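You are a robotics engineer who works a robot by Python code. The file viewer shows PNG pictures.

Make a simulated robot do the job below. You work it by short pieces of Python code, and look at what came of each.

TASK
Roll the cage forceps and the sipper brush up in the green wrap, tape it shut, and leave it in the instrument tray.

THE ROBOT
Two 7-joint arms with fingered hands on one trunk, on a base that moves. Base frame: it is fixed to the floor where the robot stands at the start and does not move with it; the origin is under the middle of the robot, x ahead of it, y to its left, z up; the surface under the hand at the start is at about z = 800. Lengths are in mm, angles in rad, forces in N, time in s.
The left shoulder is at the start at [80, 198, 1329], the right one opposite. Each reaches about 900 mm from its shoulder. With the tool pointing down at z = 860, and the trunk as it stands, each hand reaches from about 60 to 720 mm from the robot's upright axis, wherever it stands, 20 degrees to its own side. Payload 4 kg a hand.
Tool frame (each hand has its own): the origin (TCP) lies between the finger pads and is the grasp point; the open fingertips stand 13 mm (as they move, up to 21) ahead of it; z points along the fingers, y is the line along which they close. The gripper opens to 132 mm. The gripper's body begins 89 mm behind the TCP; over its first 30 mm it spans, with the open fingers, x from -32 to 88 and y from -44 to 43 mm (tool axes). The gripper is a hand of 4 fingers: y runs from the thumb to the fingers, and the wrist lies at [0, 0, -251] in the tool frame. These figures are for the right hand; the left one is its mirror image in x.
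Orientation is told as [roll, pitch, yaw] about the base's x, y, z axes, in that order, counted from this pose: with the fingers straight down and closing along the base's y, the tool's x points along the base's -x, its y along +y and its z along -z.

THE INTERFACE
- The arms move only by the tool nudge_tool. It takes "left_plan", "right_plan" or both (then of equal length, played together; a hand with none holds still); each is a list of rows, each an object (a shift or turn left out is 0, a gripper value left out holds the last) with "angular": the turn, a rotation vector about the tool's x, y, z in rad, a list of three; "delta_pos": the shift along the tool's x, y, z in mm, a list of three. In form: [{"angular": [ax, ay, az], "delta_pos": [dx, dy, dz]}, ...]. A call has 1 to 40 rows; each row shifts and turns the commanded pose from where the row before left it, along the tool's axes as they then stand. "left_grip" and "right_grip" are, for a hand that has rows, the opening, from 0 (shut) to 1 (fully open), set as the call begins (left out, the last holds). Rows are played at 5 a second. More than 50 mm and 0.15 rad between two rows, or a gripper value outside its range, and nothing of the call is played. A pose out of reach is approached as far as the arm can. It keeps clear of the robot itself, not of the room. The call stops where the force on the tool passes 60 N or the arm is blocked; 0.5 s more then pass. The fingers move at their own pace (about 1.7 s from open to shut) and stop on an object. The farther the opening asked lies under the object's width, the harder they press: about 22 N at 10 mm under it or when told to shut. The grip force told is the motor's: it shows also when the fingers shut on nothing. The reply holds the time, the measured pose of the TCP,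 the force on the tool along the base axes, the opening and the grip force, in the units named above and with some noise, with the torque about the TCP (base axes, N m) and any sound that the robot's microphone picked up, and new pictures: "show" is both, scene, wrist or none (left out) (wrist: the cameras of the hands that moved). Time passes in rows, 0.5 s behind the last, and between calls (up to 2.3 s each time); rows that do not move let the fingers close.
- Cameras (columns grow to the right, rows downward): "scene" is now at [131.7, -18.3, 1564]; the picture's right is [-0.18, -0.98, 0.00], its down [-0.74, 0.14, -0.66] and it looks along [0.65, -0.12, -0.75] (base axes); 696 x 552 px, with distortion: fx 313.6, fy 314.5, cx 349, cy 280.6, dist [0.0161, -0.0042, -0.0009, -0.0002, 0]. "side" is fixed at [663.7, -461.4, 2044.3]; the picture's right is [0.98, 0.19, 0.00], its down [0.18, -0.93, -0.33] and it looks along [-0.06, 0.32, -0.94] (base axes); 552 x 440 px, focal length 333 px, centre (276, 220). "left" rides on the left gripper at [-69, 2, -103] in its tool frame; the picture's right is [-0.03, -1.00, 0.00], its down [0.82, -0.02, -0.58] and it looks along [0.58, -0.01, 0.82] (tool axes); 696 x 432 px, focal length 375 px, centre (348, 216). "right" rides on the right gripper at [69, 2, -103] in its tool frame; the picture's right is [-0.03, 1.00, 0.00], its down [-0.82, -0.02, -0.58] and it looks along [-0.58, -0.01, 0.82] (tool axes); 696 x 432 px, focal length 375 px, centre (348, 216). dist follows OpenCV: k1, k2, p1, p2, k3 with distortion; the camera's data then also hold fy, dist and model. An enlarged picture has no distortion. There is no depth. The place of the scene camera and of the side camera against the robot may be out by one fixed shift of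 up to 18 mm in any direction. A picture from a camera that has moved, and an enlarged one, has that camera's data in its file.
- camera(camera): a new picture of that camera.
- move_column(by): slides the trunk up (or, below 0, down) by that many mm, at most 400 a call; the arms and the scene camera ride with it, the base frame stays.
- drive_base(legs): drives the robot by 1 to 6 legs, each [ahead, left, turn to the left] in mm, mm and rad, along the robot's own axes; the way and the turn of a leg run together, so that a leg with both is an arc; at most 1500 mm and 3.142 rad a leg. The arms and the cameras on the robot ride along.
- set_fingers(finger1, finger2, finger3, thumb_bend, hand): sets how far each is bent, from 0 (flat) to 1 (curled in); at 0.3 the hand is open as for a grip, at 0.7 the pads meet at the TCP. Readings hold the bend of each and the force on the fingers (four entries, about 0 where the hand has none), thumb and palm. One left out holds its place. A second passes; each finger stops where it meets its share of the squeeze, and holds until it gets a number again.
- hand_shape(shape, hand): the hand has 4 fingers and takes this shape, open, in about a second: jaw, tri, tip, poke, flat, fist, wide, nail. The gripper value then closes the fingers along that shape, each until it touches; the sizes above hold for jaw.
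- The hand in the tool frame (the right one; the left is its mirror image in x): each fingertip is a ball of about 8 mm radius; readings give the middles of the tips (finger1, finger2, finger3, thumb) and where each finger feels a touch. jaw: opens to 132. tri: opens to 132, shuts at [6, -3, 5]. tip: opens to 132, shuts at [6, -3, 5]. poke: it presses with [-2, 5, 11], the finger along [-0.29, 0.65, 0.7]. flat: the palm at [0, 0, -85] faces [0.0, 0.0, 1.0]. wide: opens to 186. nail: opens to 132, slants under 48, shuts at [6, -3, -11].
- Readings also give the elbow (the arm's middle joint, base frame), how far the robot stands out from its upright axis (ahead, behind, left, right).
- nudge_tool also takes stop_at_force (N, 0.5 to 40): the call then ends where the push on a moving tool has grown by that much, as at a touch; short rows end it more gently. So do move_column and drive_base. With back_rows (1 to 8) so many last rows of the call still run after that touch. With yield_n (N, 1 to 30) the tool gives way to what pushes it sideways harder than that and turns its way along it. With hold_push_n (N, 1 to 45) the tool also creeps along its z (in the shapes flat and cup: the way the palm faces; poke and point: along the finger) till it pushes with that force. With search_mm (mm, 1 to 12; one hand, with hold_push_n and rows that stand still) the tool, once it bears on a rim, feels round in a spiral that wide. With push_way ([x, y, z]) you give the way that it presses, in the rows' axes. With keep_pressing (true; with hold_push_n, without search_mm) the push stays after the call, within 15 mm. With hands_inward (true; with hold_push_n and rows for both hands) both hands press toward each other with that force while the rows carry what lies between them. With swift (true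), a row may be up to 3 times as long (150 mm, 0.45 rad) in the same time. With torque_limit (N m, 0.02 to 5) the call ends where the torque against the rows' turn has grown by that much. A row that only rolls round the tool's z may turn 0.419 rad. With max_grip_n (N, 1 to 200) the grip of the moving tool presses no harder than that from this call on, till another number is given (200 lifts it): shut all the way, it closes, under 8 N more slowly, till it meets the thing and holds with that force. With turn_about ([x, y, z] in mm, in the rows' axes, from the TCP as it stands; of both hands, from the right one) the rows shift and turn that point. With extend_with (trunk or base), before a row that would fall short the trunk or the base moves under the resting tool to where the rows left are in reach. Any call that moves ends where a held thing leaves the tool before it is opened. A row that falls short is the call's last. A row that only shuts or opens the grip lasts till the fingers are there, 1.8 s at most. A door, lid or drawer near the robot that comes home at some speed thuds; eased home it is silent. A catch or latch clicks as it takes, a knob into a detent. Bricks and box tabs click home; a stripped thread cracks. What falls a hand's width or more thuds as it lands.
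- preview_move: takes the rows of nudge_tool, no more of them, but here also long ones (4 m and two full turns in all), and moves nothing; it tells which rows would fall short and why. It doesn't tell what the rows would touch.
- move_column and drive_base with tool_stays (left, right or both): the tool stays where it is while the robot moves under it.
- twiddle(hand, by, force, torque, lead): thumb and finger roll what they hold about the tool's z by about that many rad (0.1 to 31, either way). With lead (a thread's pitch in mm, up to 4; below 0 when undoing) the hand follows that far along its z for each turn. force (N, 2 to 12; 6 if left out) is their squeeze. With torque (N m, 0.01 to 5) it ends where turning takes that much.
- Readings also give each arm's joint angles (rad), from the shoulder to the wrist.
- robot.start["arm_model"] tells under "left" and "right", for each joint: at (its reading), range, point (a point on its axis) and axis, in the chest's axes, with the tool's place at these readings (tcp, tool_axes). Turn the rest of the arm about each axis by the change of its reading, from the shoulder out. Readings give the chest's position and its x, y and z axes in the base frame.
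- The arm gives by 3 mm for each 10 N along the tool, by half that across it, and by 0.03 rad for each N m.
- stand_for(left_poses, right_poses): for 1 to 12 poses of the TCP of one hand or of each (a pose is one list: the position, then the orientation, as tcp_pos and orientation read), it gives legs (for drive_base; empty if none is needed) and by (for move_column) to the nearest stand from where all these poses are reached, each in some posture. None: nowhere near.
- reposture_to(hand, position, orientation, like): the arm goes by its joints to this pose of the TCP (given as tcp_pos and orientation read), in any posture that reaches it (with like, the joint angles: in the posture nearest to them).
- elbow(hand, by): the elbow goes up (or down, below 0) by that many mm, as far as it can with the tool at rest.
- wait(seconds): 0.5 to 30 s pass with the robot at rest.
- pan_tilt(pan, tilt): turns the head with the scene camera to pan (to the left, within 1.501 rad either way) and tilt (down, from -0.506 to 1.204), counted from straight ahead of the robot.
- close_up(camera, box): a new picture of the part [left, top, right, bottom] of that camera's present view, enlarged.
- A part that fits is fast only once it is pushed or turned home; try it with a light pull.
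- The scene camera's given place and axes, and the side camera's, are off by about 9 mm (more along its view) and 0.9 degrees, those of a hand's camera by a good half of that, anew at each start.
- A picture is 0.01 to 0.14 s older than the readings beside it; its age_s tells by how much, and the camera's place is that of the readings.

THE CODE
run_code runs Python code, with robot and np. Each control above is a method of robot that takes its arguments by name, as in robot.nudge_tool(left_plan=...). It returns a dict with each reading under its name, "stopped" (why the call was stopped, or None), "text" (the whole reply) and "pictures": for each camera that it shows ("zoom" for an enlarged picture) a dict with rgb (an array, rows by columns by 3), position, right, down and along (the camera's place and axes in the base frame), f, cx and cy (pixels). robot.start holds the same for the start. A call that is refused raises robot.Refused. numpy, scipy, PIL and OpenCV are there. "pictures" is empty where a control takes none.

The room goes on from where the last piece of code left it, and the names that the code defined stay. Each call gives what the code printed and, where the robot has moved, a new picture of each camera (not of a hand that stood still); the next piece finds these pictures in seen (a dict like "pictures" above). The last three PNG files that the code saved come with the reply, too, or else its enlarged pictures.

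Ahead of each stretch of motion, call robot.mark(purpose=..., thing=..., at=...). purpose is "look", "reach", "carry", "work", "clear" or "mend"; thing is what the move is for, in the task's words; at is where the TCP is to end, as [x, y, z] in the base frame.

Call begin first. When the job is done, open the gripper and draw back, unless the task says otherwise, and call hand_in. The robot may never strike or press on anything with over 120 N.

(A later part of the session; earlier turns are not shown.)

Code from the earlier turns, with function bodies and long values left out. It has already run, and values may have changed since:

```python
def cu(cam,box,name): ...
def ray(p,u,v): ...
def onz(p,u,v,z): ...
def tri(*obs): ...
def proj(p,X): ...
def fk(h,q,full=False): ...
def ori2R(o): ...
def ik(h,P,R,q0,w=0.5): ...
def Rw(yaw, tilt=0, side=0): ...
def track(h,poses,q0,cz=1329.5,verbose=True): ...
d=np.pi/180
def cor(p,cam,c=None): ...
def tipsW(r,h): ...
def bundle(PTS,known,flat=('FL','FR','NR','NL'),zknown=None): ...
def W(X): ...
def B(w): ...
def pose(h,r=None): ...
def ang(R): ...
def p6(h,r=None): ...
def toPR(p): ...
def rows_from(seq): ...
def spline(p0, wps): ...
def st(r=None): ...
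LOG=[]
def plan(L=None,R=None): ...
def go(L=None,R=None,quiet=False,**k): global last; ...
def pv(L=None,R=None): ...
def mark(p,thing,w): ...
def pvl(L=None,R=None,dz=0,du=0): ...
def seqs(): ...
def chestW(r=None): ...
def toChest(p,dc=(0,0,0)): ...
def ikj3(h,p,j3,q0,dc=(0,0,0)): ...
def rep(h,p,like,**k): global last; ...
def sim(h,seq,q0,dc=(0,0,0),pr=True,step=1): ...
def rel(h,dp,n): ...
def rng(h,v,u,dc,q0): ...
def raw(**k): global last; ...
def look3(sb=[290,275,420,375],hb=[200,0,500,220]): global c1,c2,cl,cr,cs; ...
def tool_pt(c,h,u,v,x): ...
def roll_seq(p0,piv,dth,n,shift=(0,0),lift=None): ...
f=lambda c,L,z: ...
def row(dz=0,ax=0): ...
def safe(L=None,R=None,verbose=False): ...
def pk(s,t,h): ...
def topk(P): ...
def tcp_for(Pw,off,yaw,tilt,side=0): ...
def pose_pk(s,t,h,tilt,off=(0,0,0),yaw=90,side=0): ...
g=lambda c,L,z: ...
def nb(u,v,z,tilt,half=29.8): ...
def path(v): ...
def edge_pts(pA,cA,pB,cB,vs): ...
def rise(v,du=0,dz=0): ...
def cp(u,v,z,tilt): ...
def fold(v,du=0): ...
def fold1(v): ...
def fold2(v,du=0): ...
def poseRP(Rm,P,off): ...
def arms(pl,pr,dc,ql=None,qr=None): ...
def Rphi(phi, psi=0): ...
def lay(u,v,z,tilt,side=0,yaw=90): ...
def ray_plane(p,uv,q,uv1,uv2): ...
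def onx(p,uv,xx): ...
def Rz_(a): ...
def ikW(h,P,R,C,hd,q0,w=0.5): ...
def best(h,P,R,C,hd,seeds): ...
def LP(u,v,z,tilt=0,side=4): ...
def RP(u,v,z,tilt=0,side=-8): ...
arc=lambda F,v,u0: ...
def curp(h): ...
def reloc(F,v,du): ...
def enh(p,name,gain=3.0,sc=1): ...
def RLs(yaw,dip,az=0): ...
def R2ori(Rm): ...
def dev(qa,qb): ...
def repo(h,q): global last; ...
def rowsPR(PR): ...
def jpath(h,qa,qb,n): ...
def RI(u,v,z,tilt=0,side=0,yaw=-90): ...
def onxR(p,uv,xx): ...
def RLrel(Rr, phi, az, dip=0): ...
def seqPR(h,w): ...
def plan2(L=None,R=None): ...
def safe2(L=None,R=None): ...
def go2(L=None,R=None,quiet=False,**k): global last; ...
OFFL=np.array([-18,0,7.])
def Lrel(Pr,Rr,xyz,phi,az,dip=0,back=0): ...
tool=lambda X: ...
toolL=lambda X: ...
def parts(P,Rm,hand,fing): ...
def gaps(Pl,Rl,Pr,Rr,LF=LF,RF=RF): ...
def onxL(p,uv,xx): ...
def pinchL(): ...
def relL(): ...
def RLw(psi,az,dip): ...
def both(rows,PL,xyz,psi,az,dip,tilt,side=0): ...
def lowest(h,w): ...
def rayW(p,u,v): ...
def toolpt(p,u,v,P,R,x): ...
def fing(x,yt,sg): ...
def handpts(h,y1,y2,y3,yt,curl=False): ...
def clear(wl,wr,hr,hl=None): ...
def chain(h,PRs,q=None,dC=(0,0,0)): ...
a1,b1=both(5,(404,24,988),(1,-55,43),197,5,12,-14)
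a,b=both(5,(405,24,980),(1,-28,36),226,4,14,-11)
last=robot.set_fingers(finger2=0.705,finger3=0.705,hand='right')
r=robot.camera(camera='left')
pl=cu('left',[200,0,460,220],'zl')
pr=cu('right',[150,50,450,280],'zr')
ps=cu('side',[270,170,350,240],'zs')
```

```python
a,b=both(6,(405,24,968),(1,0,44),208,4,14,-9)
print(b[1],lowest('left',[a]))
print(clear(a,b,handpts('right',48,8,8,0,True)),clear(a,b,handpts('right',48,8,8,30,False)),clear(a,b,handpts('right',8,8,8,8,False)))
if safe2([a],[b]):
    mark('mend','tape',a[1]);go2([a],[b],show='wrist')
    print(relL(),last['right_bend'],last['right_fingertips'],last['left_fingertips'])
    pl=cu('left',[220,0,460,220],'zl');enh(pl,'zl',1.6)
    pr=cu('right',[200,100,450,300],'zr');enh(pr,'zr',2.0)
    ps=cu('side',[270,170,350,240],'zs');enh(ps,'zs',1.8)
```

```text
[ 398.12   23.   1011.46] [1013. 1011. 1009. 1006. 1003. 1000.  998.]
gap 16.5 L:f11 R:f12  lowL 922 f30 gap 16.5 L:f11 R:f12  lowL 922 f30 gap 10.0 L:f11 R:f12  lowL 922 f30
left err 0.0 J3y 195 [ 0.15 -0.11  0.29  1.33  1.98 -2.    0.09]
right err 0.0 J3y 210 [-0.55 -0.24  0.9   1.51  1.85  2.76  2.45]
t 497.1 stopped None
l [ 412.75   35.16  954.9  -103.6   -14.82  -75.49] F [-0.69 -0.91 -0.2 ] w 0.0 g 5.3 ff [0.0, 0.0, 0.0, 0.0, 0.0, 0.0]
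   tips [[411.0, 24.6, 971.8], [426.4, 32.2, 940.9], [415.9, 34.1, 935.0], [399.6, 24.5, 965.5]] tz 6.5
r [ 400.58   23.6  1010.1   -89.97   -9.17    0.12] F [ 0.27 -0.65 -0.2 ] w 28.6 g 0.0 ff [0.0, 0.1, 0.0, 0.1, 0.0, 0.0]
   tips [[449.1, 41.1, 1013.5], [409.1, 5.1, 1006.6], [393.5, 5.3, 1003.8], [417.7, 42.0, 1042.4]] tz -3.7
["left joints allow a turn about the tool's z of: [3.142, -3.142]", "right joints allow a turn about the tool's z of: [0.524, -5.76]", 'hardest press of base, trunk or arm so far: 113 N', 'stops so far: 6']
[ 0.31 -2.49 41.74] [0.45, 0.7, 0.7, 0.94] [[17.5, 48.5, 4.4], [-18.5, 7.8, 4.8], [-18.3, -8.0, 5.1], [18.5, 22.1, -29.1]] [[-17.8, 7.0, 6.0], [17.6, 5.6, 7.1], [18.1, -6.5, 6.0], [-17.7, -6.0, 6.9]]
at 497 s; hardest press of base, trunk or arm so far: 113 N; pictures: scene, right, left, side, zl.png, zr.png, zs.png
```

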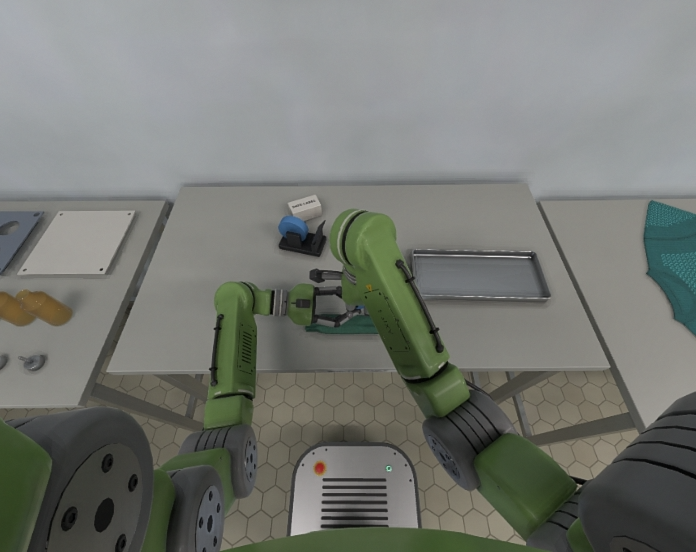

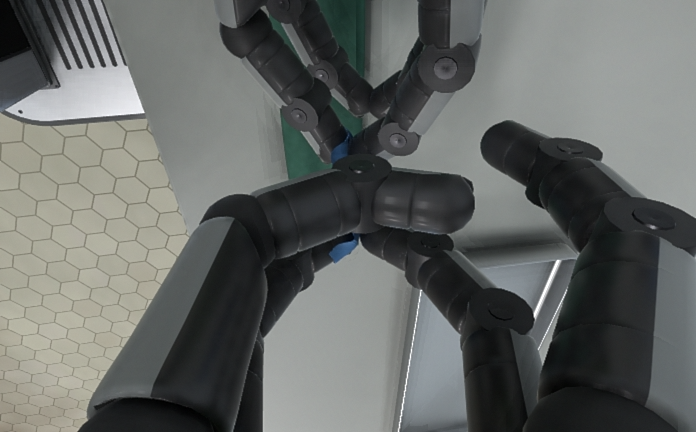

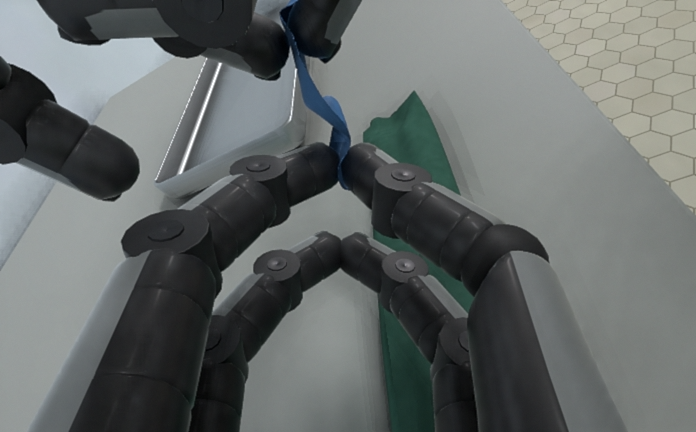

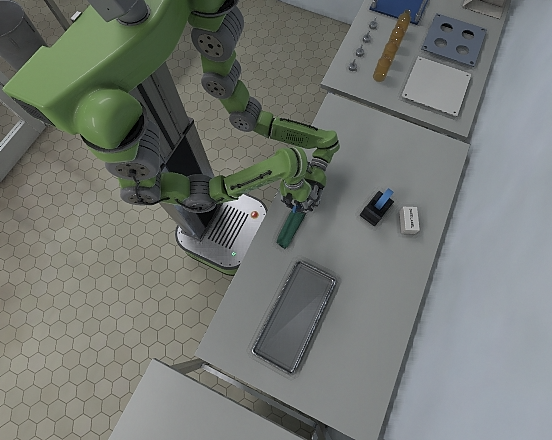

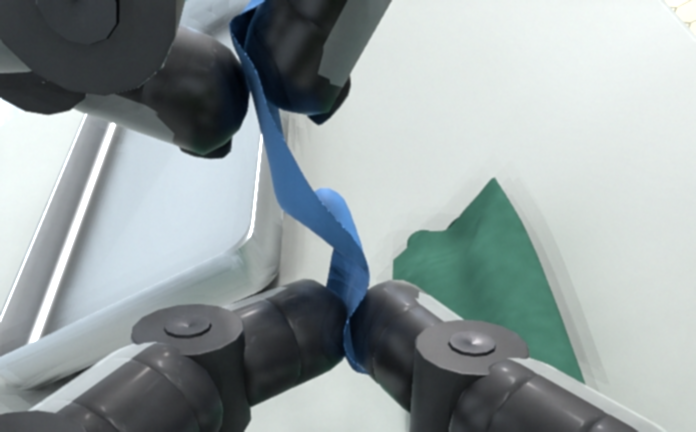

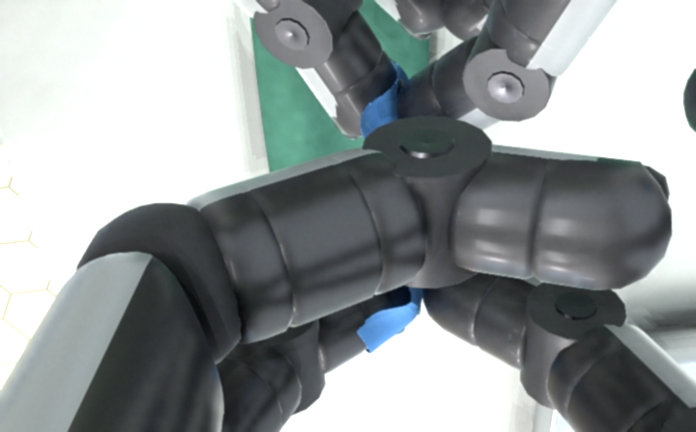

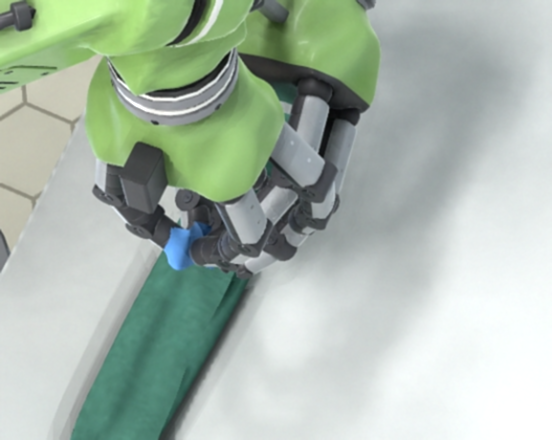

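```python
Pl,Rl=pose('left');Pr,Rr=pose('right')
for y in (48,40,32,24,16,8,0):
    hr=handpts('right',y,8,8,30,False);hr=(hr[0],hr[1]+np.array([0,0,2.5]),hr[2])
    print(y,clear((0,Pl,Rl),(0,Pr,Rr),hr))
hl=handpts('left',7,7,7,7)
A=(Pl+hl[1]@Rl.T-Pr)@Rr
print([ (n,a.round().tolist()) for n,a in zip(hl[0],A) if n in('f11','f12')][::3])
c2=cor(robot.camera(camera='right')['pictures']['right'],'right')
for nm,p in (('J2',[-28,34,-45]),('J3',[-28,21,-14]),('tJ3',[-28,-21,-14])): print(nm,proj(c2,B(Pl+Rl@np.array(p,float))))
```

```text
48 gap 15.3 L:f11 R:f12  lowL 923 f30
40 gap 9.8 L:f11 R:f12  lowL 923 f30
32 gap 5.6 L:f11 R:f12  lowL 923 f30
24 gap 2.8 L:f11 R:f12  lowL 923 f30
16 gap 2.7 L:f11 R:f12  lowL 923 f30
8 gap 4.8 L:f11 R:f12  lowL 923 f30
0 gap 9.0 L:f11 R:f12  lowL 923 f30
[('f11', [49.0, 28.0, 18.0]), ('f11', [34.0, 22.0, 24.0]), ('f11', [19.0, 16.0, 30.0]), ('f12', [14.0, 12.0, 33.0]), ('f12', [5.0, 6.0, 38.0])]
J2 [436.73  45.78]
J3 [390.42 125.19]
tJ3 [286.78 108.43]
at 497 s; hardest press of base, trunk or arm so far: 113 N; pictures: none, as the robot has not moved
```

```python
Pr,Rr=pose('right')
PLn=Pr+Rr@np.array([0.5,-5,44.5]);Rl=RLw(193,4,9);a=(4,PLn-Rl@OFFL,Rl)
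for y in (32,24,16,8):
    hr=handpts('right',y,8,8,8,False);hr=(hr[0],hr[1]+np.array([0,0,2.5]),hr[2])
    print(y,clear(a,(0,Pr,Rr),hr))
print(lowest('left',[a]))
if safe2([a],None):
    mark('mend','tape',a[1]);go2([a],None,quiet=True)
    last=robot.set_fingers(thumb_bend=0.56,hand='right');LOG.append(last);st()
    print(relL(),last['right_bend'],last['right_fingertips'],last['left_fingertips'])
    pl=cu('left',[220,0,460,220],'zl');enh(pl,'zl',1.6)
    pr=cu('right',[200,60,480,300],'zr');enh(pr,'zr',2.0)
```

```text
32 gap 16.9 L:f11 R:f12  lowL 919 f31
24 gap 14.5 L:f11 R:f12  lowL 919 f31
16 gap 13.6 L:f11 R:f12  lowL 919 f31
8 gap 14.3 L:f11 R:f12  lowL 919 f31
[999. 994. 988. 983. 978.]
left err 0.0 J3y 195 [ 0.16 -0.09  0.26  1.27  2.07 -2.01  0.29]
t 499.7 stopped None
l [406.05  35.47 947.8  -77.01 -25.58 -80.06] F [ 0.46 -0.19 -0.6 ] w 0.0 g 5.4 ff [0.0, 0.0, 0.1, 0.0, 0.0, 0.0]
   tips [[409.6, 26.8, 965.5], [415.8, 31.7, 931.0], [404.0, 32.4, 928.0], [397.0, 25.5, 962.4]] tz 6.5
r [ 400.7    23.53 1010.    -89.97   -9.17    0.12] F [0.05 0.22 0.1 ] w 39.2 g 0.0 ff [0.1, 0.1, 0.1, 0.0, 0.1, 0.1]
   tips [[449.3, 41.1, 1013.4], [409.2, 5.0, 1006.5], [393.6, 5.2, 1003.7], [397.0, 41.8, 1016.7]] tz 1.8
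['hardest press of base, trunk or arm so far: 113 N', 'stops so far: 6']
[ 1.93 -5.29 45.71] [0.45, 0.7, 0.7, 0.64] [[17.5, 48.5, 4.4], [-18.5, 7.8, 4.8], [-18.3, -8.0, 5.1], [18.3, -2.6, -7.2]] [[-17.8, 7.0, 6.0], [17.6, 5.6, 7.1], [18.1, -6.5, 6.0], [-17.7, -6.0, 6.9]]
at 500 s; hardest press of base, trunk or arm so far: 113 N; pictures: scene, right, left, side, zl.png, zr.png
```

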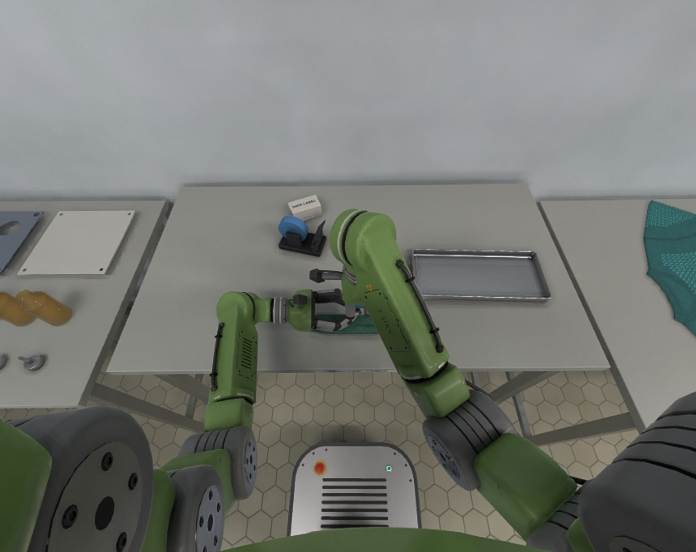

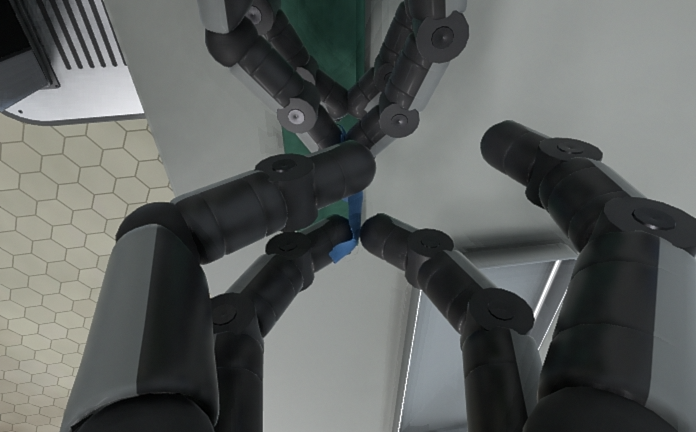

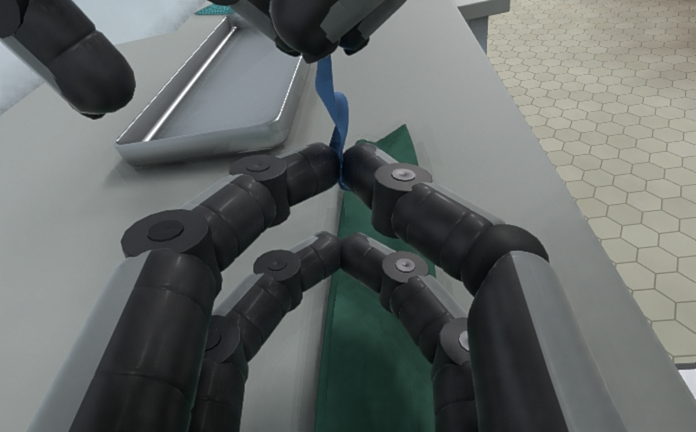

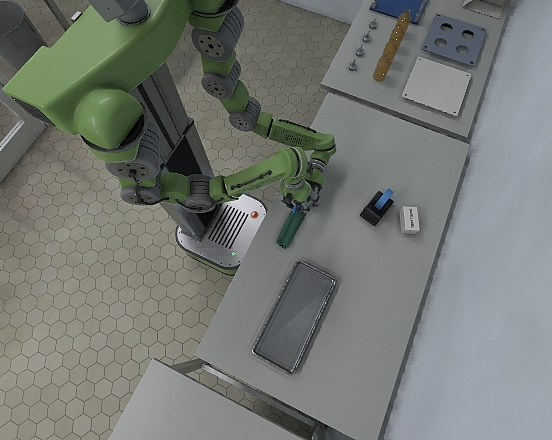

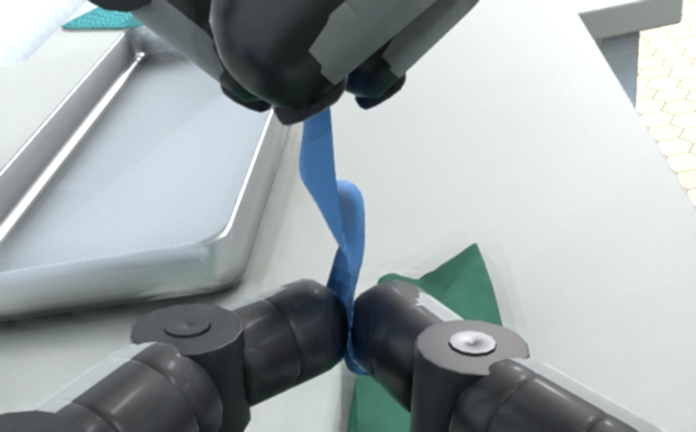

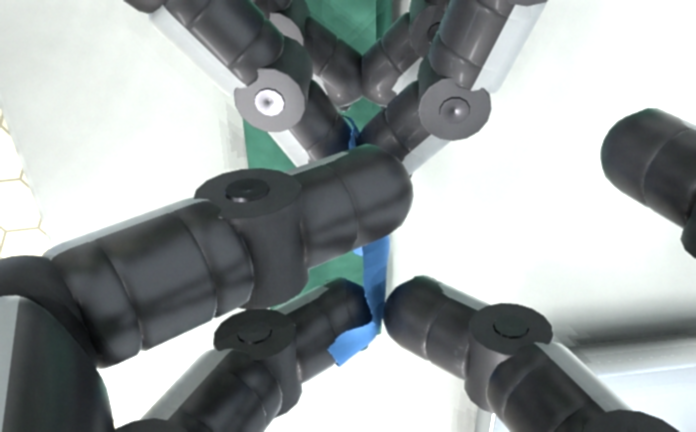

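```python
last=robot.set_fingers(finger1=0.9,hand='right');LOG.append(last);st()
print(relL(),last['right_bend'],last['right_fingertips'],last['left_fingertips'])
pl=cu('left',[220,0,460,220],'zl');enh(pl,'zl',1.6)
pr=cu('right',[200,60,480,300],'zr');enh(pr,'zr',2.0)
```

```text
t 501.0 stopped None
l [406.05  35.47 947.8  -77.01 -25.58 -80.06] F [-0.51 -0.03  0.1 ] w 0.0 g 5.5 ff [0.1, 0.0, 0.0, 0.0, 0.0, 0.0]
   tips [[409.6, 26.8, 965.5], [415.8, 31.7, 931.0], [404.0, 32.4, 928.0], [397.0, 25.5, 962.4]] tz 6.5
r [ 400.7    23.53 1010.    -89.97   -9.17    0.12] F [-0.    0.41  0.4 ] w 40.0 g 0.0 ff [0.0, 0.2, 0.0, 0.1, 0.1, 0.0]
   tips [[424.5, 42.0, 1010.4], [409.2, 5.0, 1006.5], [393.6, 5.2, 1003.7], [371.5, 41.9, 999.9]] tz 4.7
['hardest press of base, trunk or arm so far: 113 N', 'stops so far: 6']
[ 1.93 -5.29 45.71] [0.61, 0.7, 0.7, 0.56] [[18.5, 23.6, 3.4], [-18.5, 7.8, 4.8], [-18.3, -8.0, 5.1], [18.4, -30.4, 5.4]] [[-17.8, 7.0, 6.0], [17.6, 5.6, 7.1], [18.1, -6.5, 6.0], [-17.7, -6.0, 6.9]]
at 501 s; hardest press of base, trunk or arm so far: 113 N; pictures: scene, side, zl.png, zr.png
```

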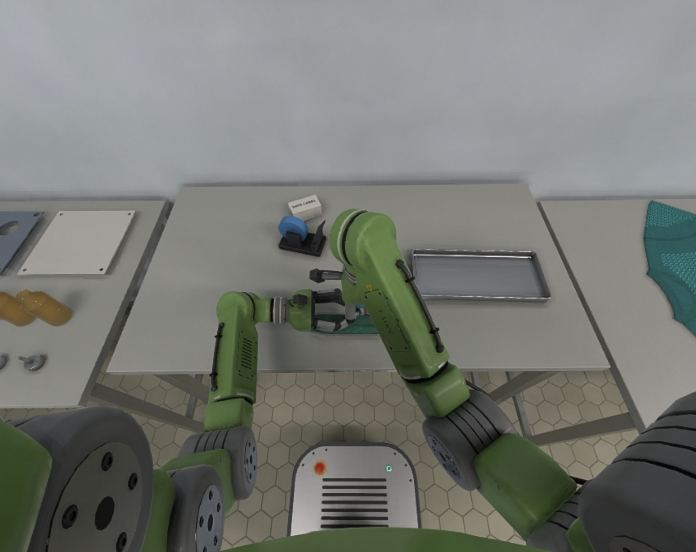

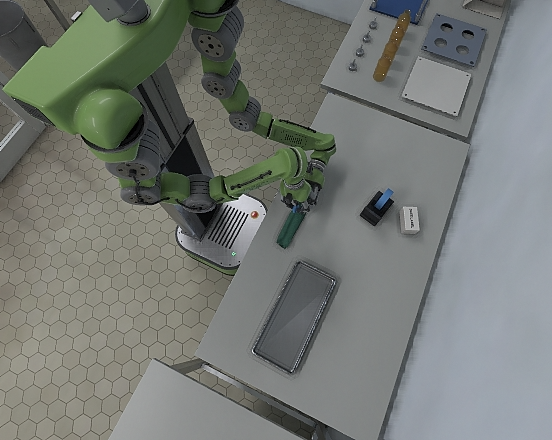

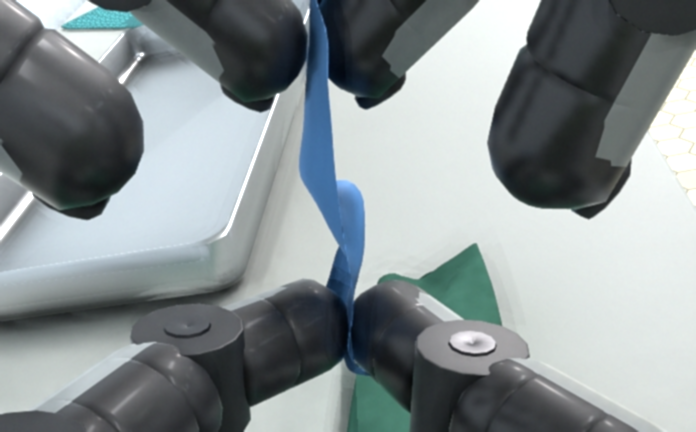

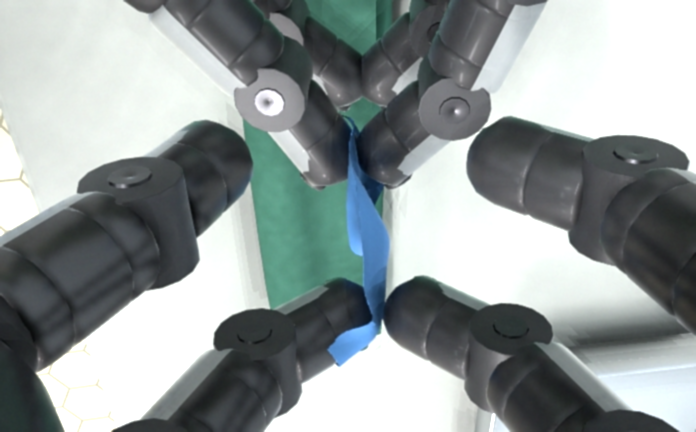

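```python
def handR(y3=8,yt=30):
    F={'f1':np.array([[18,30,-88],[18,26,-45],[18,1,-26],[18,-19,-27]],float),'f2':fing(-18,8,1),'f3':fing(-18,y3,-1),'th':fing(18,yt,-1)}
    out=[]
    for k,p in F.items():
        for i,(ra,rb) in enumerate([(12,12),(12,10.5),(10.5,8.2)]):
            for t in np.linspace(0,1,7): out.append((k+str(i),p[i]+(p[i+1]-p[i])*t,ra+(rb-ra)*t))
    out.append(('cam',np.array([72,2,-108.]),20))
    for y in (-22,22):
        for x in (-14,14): 
            for z in (-105,-130): out.append(('palm',np.array([x,y,z],float),23))
    return [o[0] for o in out],np.array([o[1] for o in out]),np.array([o[2] for o in out])
def orbit(th,Lf=43,x=2):
    # th: wrap angle on the M ball, 0 = straight out, 90 = along +y
    r=8.5;t=th*d;rem=Lf-r*t
    return np.array([x,8.3-r*np.cos(t)+rem*np.sin(t),5+r*np.sin(t)+rem*np.cos(t)])
def bothM(rows,M,th,psi,az,dip,tilt,Lf=43,x=2):
    Rr=Rw(-90*d,tilt*d,0);P=np.array(M,float)-Rr@np.array([-18.4,8,5.]);PL=P+Rr@orbit(th,Lf,x)
    return both(rows,PL,orbit(th,Lf,x),psi,az,dip,tilt)
for th,psi,az,dip,tilt in [(30,222,3,12,-7),(60,245,2,16,-6),(85,262,0,20,-5),(85,255,-5,20,-5),(95,262,-5,20,-5),(105,270,-5,20,-5),(105,265,-8,20,-5),(115,275,-8,15,-5),(85,270,0,25,0),(85,262,-8,25,-3)]:
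    a,b=bothM(8,(408,8,897),th,psi,az,dip,tilt)
    print(th,psi,az,dip,tilt,orbit(th).round(1),(a[1]+a[2]@OFFL).round(),clear(a,b,handR()))
```

```text
30 222 3 12 -7 [ 2.  20.2 42.6] [425.  28. 861.] gap 26.9 L:f12 R:f22  lowL 812 f30
60 245 2 16 -6 [ 2.  33.6 29.4] [436.  28. 875.] gap 23.0 L:f12 R:f22  lowL 834 f30
85 262 0 20 -5 [ 2.  37.8 16.1] [439.  28. 889.] gap 7.4 L:f11 R:f10  lowL 859 f30
85 255 -5 20 -5 [ 2.  37.8 16.1] [439.  28. 889.] gap 12.5 L:f11 R:f10  lowL 855 f30
95 262 -5 20 -5 [ 2.  37.8 10.9] [438.  28. 894.] gap 6.8 L:f11 R:f10  lowL 863 f30
105 270 -5 20 -5 [ 2.  37.   6.1] [437.  28. 898.] gap 0.6 L:f11 R:f10  lowL 872 f30
105 265 -8 20 -5 [ 2.  37.   6.1] [437.  28. 898.] gap 3.7 L:f11 R:f10  lowL 869 f30
115 275 -8 15 -5 [ 2.  35.4  1.7] [435.  28. 903.] gap -0.7 L:f11 R:f10  lowL 872 th0
85 270 0 25 0 [ 2.  37.8 16.1] [438.  28. 886.] gap -1.8 L:f11 R:f10  lowL 865 f30
85 262 -8 25 -3 [ 2.  37.8 16.1] [438.  28. 887.] gap 6.8 L:f11 R:f10  lowL 862 f30
at 501 s; hardest press of base, trunk or arm so far: 113 N; pictures: none, as the robot has not moved
```

```python
HL=handpts('left',7,7,7,7);HR=handR()
def gapv(wl,wr,hr=HR,hl=HL):
    A=wl[1]+hl[1]@wl[2].T;Bp=wr[1]+hr[1]@wr[2].T
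    D=np.linalg.norm(A[:,None]-Bp[None],axis=2)-hl[2][:,None]-hr[2][None]
    # roll clearance of left (ellipse approx)
    th=np.linspace(0,np.pi,25);E=np.c_[402+26*np.cos(th),890+13*np.sin(th)]
    dr=(np.linalg.norm(A[:,None,[0,2]]-E[None],axis=2).min(1)-hl[2]).min()
    return D.min(),(A[:,2]-hl[2]).min(),dr
def bothS(rows,M,th,psi,az,dip,tilt,side,yaw=-90,Lf=43,x=2):
    Rr=Rw(yaw*d,tilt*d,side*d);P=np.array(M,float)-Rr@np.array([-18.4,8,5.]);PL=P+Rr@orbit(th,Lf,x);Rl=RLw(psi,az,dip)
    return (rows,PL-Rl@OFFL,Rl),(rows,P,Rr)
print(Rw(-90*d,0,20*d)[:,2])
res=[]
for side in (0,10,20,28):
  best=[]
  for th in (85,95,105,115,125):
    for tilt in (-8,):
      for dpsi in (-20,-10,0):
        for az in (-8,0,6):
          for dip in (20,28,36):
            psi=180+th-tilt+dpsi-16
            a,b=bothS(1,(408,8,903),th,psi,az,dip,tilt,side)
            g,lo,dr=gapv(a,b)
            best.append((min(g-6,lo-885,dr-1),th,psi,az,dip,round(g,1),round(lo),round(dr,1),(a[1]+a[2]@OFFL).round().tolist()))
  best.sort(reverse=True);print('side',side)
  for x in best[:5]: print('  ',x)
```

```text
[ 0.    0.34 -0.94]
side 0
   (np.float64(-3.4832904680515426), 95, 267, -8, 36, np.float64(2.5), 883, np.float64(2.9), [438.0, 28.0, 901.0])
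   (np.float64(-3.8948338551933546), 105, 267, -8, 28, np.float64(2.1), 884, np.float64(1.8), [437.0, 28.0, 906.0])
   (np.float64(-4.643191743993121), 115, 267, -8, 20, np.float64(1.4), 881, np.float64(0.1), [435.0, 28.0, 910.0])
   (np.float64(-4.715578309673884), 105, 277, -8, 20, np.float64(1.3), 880, np.float64(3.8), [437.0, 28.0, 906.0])
   (np.float64(-5.221277484792267), 105, 257, -8, 28, np.float64(6.1), 880, np.float64(-0.6), [437.0, 28.0, 906.0])
side 10
   (np.float64(0.0016802653644099053), 105, 257, -8, 36, np.float64(6.0), 888, np.float64(3.8), [436.0, 28.0, 909.0])
   (np.float64(-0.4001525305639717), 105, 267, -8, 28, np.float64(5.6), 888, np.float64(3.2), [436.0, 28.0, 909.0])
   (np.float64(-0.7047404406046667), 115, 267, -8, 20, np.float64(5.3), 885, np.float64(1.6), [434.0, 28.0, 913.0])
   (np.float64(-0.8246932401058871), 95, 267, -8, 36, np.float64(5.2), 887, np.float64(4.0), [438.0, 29.0, 905.0])
   (np.float64(-1.1769472107623642), 105, 277, -8, 20, np.float64(6.7), 884, np.float64(4.4), [436.0, 28.0, 909.0])
side 20
   (np.float64(3.820287960647846), 95, 267, -8, 36, np.float64(9.8), 891, np.float64(5.6), [437.0, 29.0, 909.0])
   (np.float64(3.8166625527518008), 105, 267, -8, 28, np.float64(10.2), 891, np.float64(4.8), [436.0, 28.0, 913.0])
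   (np.float64(3.3567441498102113), 105, 257, -8, 36, np.float64(9.4), 891, np.float64(6.0), [436.0, 28.0, 913.0])
   (np.float64(2.2741289145970995), 105, 277, -8, 20, np.float64(11.8), 887, np.float64(5.4), [436.0, 28.0, 913.0])
   (np.float64(2.197362530861364), 115, 267, -8, 20, np.float64(9.6), 888, np.float64(3.2), [434.0, 26.0, 917.0])
side 28
   (np.float64(6.21491860780738), 95, 267, -8, 36, np.float64(14.0), 893, np.float64(7.2), [437.0, 29.0, 911.0])
   (np.float64(6.009335494566951), 105, 257, -8, 36, np.float64(12.0), 894, np.float64(7.9), [436.0, 27.0, 916.0])
   (np.float64(5.801409909845095), 105, 277, -8, 28, np.float64(11.8), 897, np.float64(8.5), [436.0, 27.0, 916.0])
   (np.float64(5.4024841207476335), 105, 267, -8, 28, np.float64(12.3), 894, np.float64(6.4), [436.0, 27.0, 916.0])
   (np.float64(4.911365610319876), 105, 277, -8, 20, np.float64(12.7), 890, np.float64(6.5), [436.0, 27.0, 916.0])
at 501 s; hardest press of base, trunk or arm so far: 113 N; pictures: none, as the robot has not moved
```

```python
wp=[bothS(5,(408,6,990),28,218,3,14,-9,6,Lf=42.5),bothS(5,(408,7,962),62,246,0,22,-8,13,Lf=42.5),bothS(6,(407,8,926),92,270,-4,29,-8,20,Lf=42.5)]
Lw=[w[0] for w in wp];Rw_=[w[1] for w in wp]
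sl=seqPR('left',Lw);sr=seqPR('right',Rw_)
for (Pa,Ra),(Pb,Rb) in zip(sl,sr):
    rel=Rb.T@(Pa+Ra@OFFL-Pb);dd=rel[1:]-np.array([8.3,5]);D=np.linalg.norm(dd);tl=np.sqrt(D*D-72);th=np.arctan2(dd[0],dd[1])+np.arcsin(8.5/D)
    print(np.round(gapv((0,Pa,Ra),(0,Pb,Rb)),1),rel.round(1),'len %.1f'%(tl+8.5*max(th,0)))
print(lowest('left',Lw),safe2(Lw,Rw_))
fin=bothS(6,(407,8,900),110,272,-4,29,-8,20,Lf=42.5)
print(safe2(Lw+[fin[0]],Rw_+[fin[1]]),gapv(*fin))
```

```text
[ 19.9 917.7  15.8] [ 1.9 -5.3 45.7] len 42.1
[ 23.1 915.6  13. ] [ 2.3  0.4 46. ] len 41.0
[ 26.5 913.5  10.9] [ 2.5  5.7 45.9] len 41.3
[ 28.4 911.7   8.7] [ 2.6 10.6 45.3] len 41.8
[ 28.  910.4   7.9] [ 2.5 15.  44.3] len 42.2
[ 27.3 909.6   8.4] [ 2.  18.8 42.8] len 42.5
[ 26.3 909.5  10.9] [ 1.4 22.4 40.8] len 42.6
[ 25.5 910.   15.2] [ 1.1 26.2 38. ] len 42.7
[ 24.9 910.9  20.6] [ 1.2 29.7 34.8] len 43.0
[ 24.2 912.2  26.2] [ 1.5 32.4 31.4] len 43.0
[ 22.8 913.8  26.2] [ 2.  33.7 28.1] len 42.5
[ 21.3 914.5  25.7] [ 2.7 34.4 24.7] len 41.7
[ 19.9 914.7  24.9] [ 2.9 35.  21.7] len 41.3
[ 18.5 914.6  23.9] [ 2.9 35.7 19.1] len 41.3
[ 17.2 913.6  22.5] [ 2.7 36.3 16.8] len 41.5
[ 15.  912.4  20.4] [ 2.4 36.9 14.6] len 41.9
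[ 12.6 911.   18.3] [ 2.  37.4 12.5] len 42.5
left err 0.0 J3y 195 [ 0.06  0.16  0.18  1.26  1.79 -2.11 -0.85]
right err 0.0 J3y 209 [-0.32 -0.22  0.48  1.74  2.67  2.17  2.77]
[ 976.  978.  981.  983.  986.  989.  993.  998. 1002. 1007. 1012. 1014. 1016. 1018. 1019. 1020. 1021.] True
left err 0.0 J3y 195 [ 0.06  0.17  0.15  1.23  1.75 -2.06 -0.95]
right err 0.0 J3y 208 [-0.32 -0.21  0.43  1.71  2.73  2.06  2.81]
True (np.float64(5.07899284197218), np.float64(893.6269208495341), np.float64(2.6302069493316065))
at 501 s; hardest press of base, trunk or arm so far: 113 N; pictures: scene, side
```

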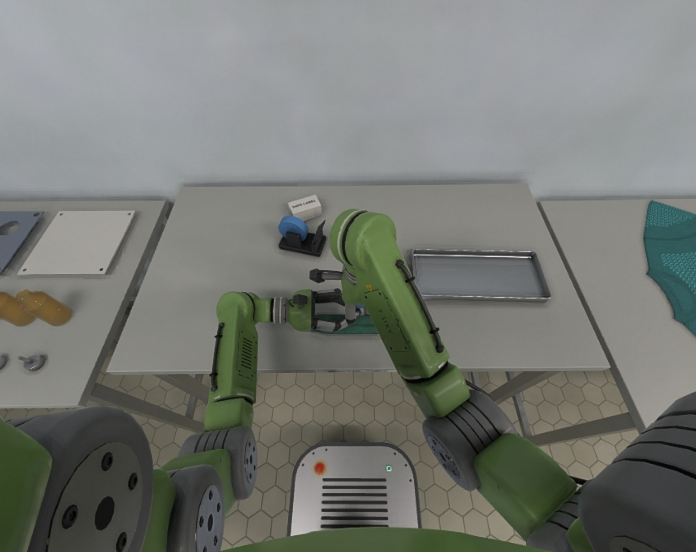

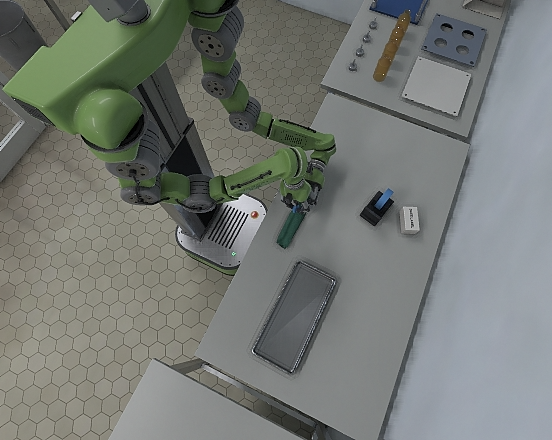

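```python
wp=[bothS(5,(408,6,991),28,218,3,14,-9,5,Lf=42.5),bothS(5,(408,7,964),62,246,0,22,-8,12,Lf=42.5),bothS(7,(407,8,928),90,269,-3,28,-8,18,Lf=42.5)]
Lw=[w[0] for w in wp];Rw_=[w[1] for w in wp]
if safe2(Lw,Rw_):
    mark('carry','tape',Rw_[-1][1]);go2(Lw,Rw_,show='both',stop_at_force=8)
    print(relL(),last['right_bend'],last['right_fingertips'],last['left_fingertips'])
    pl=cu('left',[220,0,520,260],'zl');enh(pl,'zl',1.8)
    pr=cu('right',[220,100,520,320],'zr');enh(pr,'zr',2.0)
    ps=cu('side',[270,170,350,240],'zs');enh(ps,'zs',1.8)
```

```text
left err 0.0 J3y 195 [ 0.07  0.15  0.18  1.27  1.79 -2.09 -0.85]
right err 0.0 J3y 209 [-0.35 -0.22  0.5   1.73  2.62  2.2   2.77]
t 505.4 stopped None
l [455.69  34.61 934.5  176.19   5.18 -61.6 ] F [-1.63  0.71 -0.7 ] w 0.0 g 5.8 ff [0.0, 0.0, 0.0, 0.0, 0.0, 0.1]
   tips [[437.3, 27.2, 939.1], [473.0, 25.2, 935.5], [473.2, 32.4, 925.8], [436.4, 32.4, 925.0]] tz 6.2
r [398.21  22.77 938.8  -90.12  -8.    17.92] F [0.86 1.05 1.  ] w 19.0 g 0.1 ff [0.0, 0.1, 0.0, 0.0, 0.0, 0.0]
   tips [[376.2, 31.7, 966.2], [408.1, 7.4, 930.4], [390.8, 8.5, 926.0], [366.9, 41.6, 934.4]] tz -2.2
["left joints allow a turn about the tool's z of: [2.094, -4.014]", "right joints allow a turn about the tool's z of: [0.175, -5.76]", 'hardest press of base, trunk or arm so far: 113 N', 'stops so far: 6']
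[ 2.2  37.83 13.75] [0.9, 0.69, 0.69, 0.56] [[17.8, -18.0, -26.0], [-17.6, 8.7, 4.5], [-17.2, -9.1, 6.7], [17.8, -31.7, 5.8]] [[-18.3, 7.3, 5.1], [17.6, 5.6, 7.1], [17.8, -6.4, 5.3], [-18.9, -7.6, 7.3]]
at 505 s; hardest press of base, trunk or arm so far: 113 N; pictures: scene, right, left, side, zl.png, zr.png, zs.png
```

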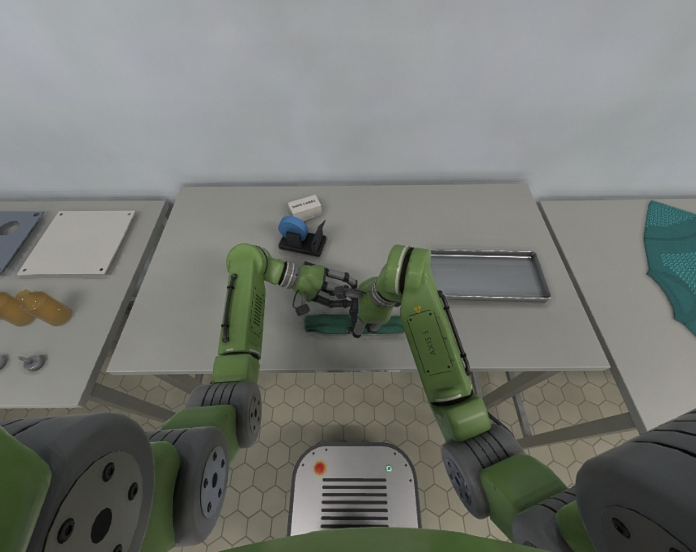

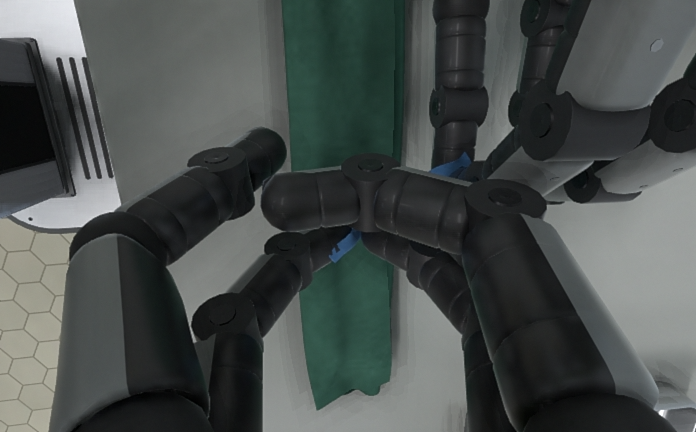

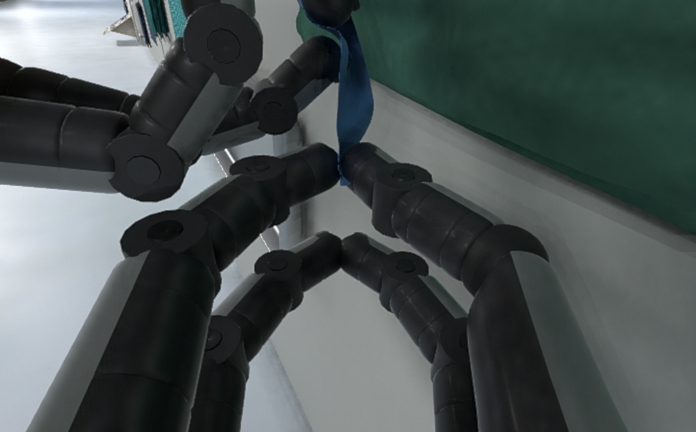

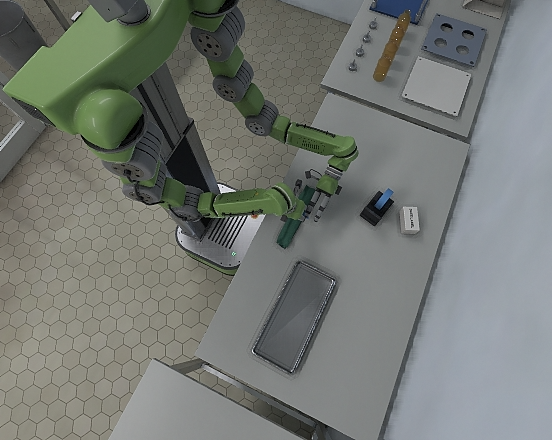

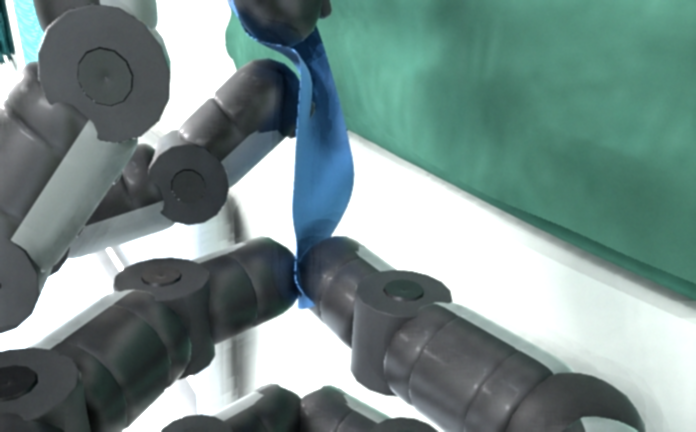

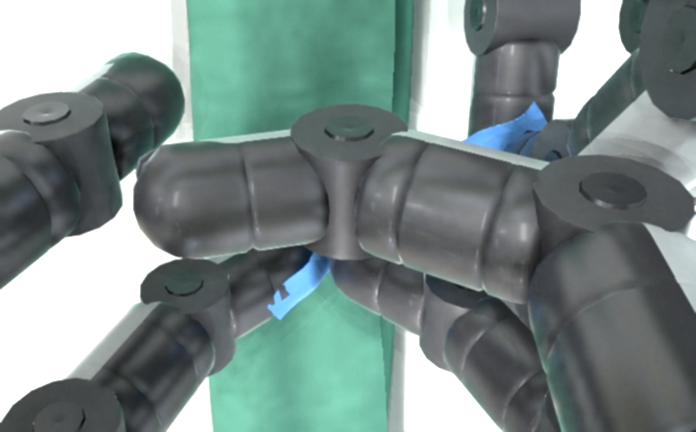

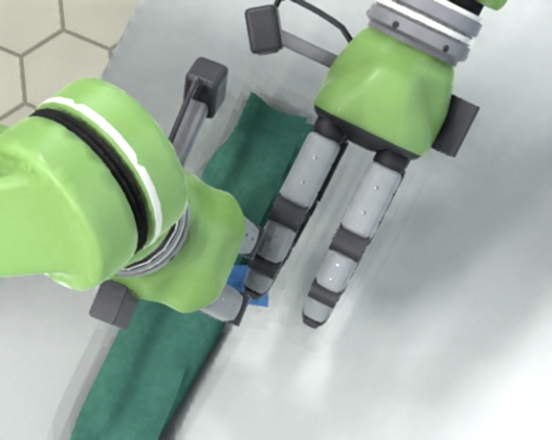

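```python
pr=cu('right',[260,0,460,170],'zr');enh(pr,'zr',2.2);c=cor(pr,'right')
pr2=cu('right',[260,260,460,430],'zr2');enh(pr2,'zr2',2.2);c2=cor(pr2,'right')
pf=cor(robot.camera(camera='right')['pictures']['right'],'right')
print(W(pf['position']))
for z in (890,897,903):
    print(z,'seam',f(pf,[(393,20),(393,100),(393,155),(388,300),(389,370)],z),'near',f(pf,[(283,20),(290,150),(301,300)],z),'far',f(pf,[(406,20),(403,150),(393,300)],z))
pl=robot.camera(camera='left')['pictures']['left'];enh(pl,'zl',2.5,2)
cl=cor(pl,'left');print(W(cl['position']))
for z in (881,885,890): print(z,f(cl,[(375,82),(500,143),(600,192),(690,236)],z))
```

```text
[ 379.83   59.49 1062.96]
890 seam [[422.0, 87.0], [422.0, 55.0], [422.0, 30.0], [420.0, -48.0], [421.0, -94.0]] near [[376.0, 88.0], [375.0, 35.0], [374.0, -43.0]] far [[428.0, 87.0], [427.0, 32.0], [423.0, -48.0]]
897 seam [[420.0, 86.0], [421.0, 55.0], [421.0, 31.0], [419.0, -43.0], [419.0, -87.0]] near [[376.0, 87.0], [375.0, 36.0], [374.0, -38.0]] far [[426.0, 86.0], [425.0, 33.0], [421.0, -43.0]]
903 seam [[419.0, 85.0], [419.0, 55.0], [419.0, 32.0], [417.0, -39.0], [418.0, -82.0]] near [[376.0, 86.0], [375.0, 37.0], [375.0, -35.0]] far [[424.0, 85.0], [424.0, 34.0], [420.0, -40.0]]
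[381.69 127.51 983.44]
881 [[427.0, -30.0], [429.0, 49.0], [429.0, 84.0], [430.0, 105.0]]
885 [[425.0, -24.0], [427.0, 52.0], [428.0, 85.0], [428.0, 106.0]]
890 [[423.0, -16.0], [425.0, 56.0], [425.0, 88.0], [426.0, 107.0]]
at 505 s; hardest press of base, trunk or arm so far: 113 N; pictures: zr.png, zr2.png, zl.png
```

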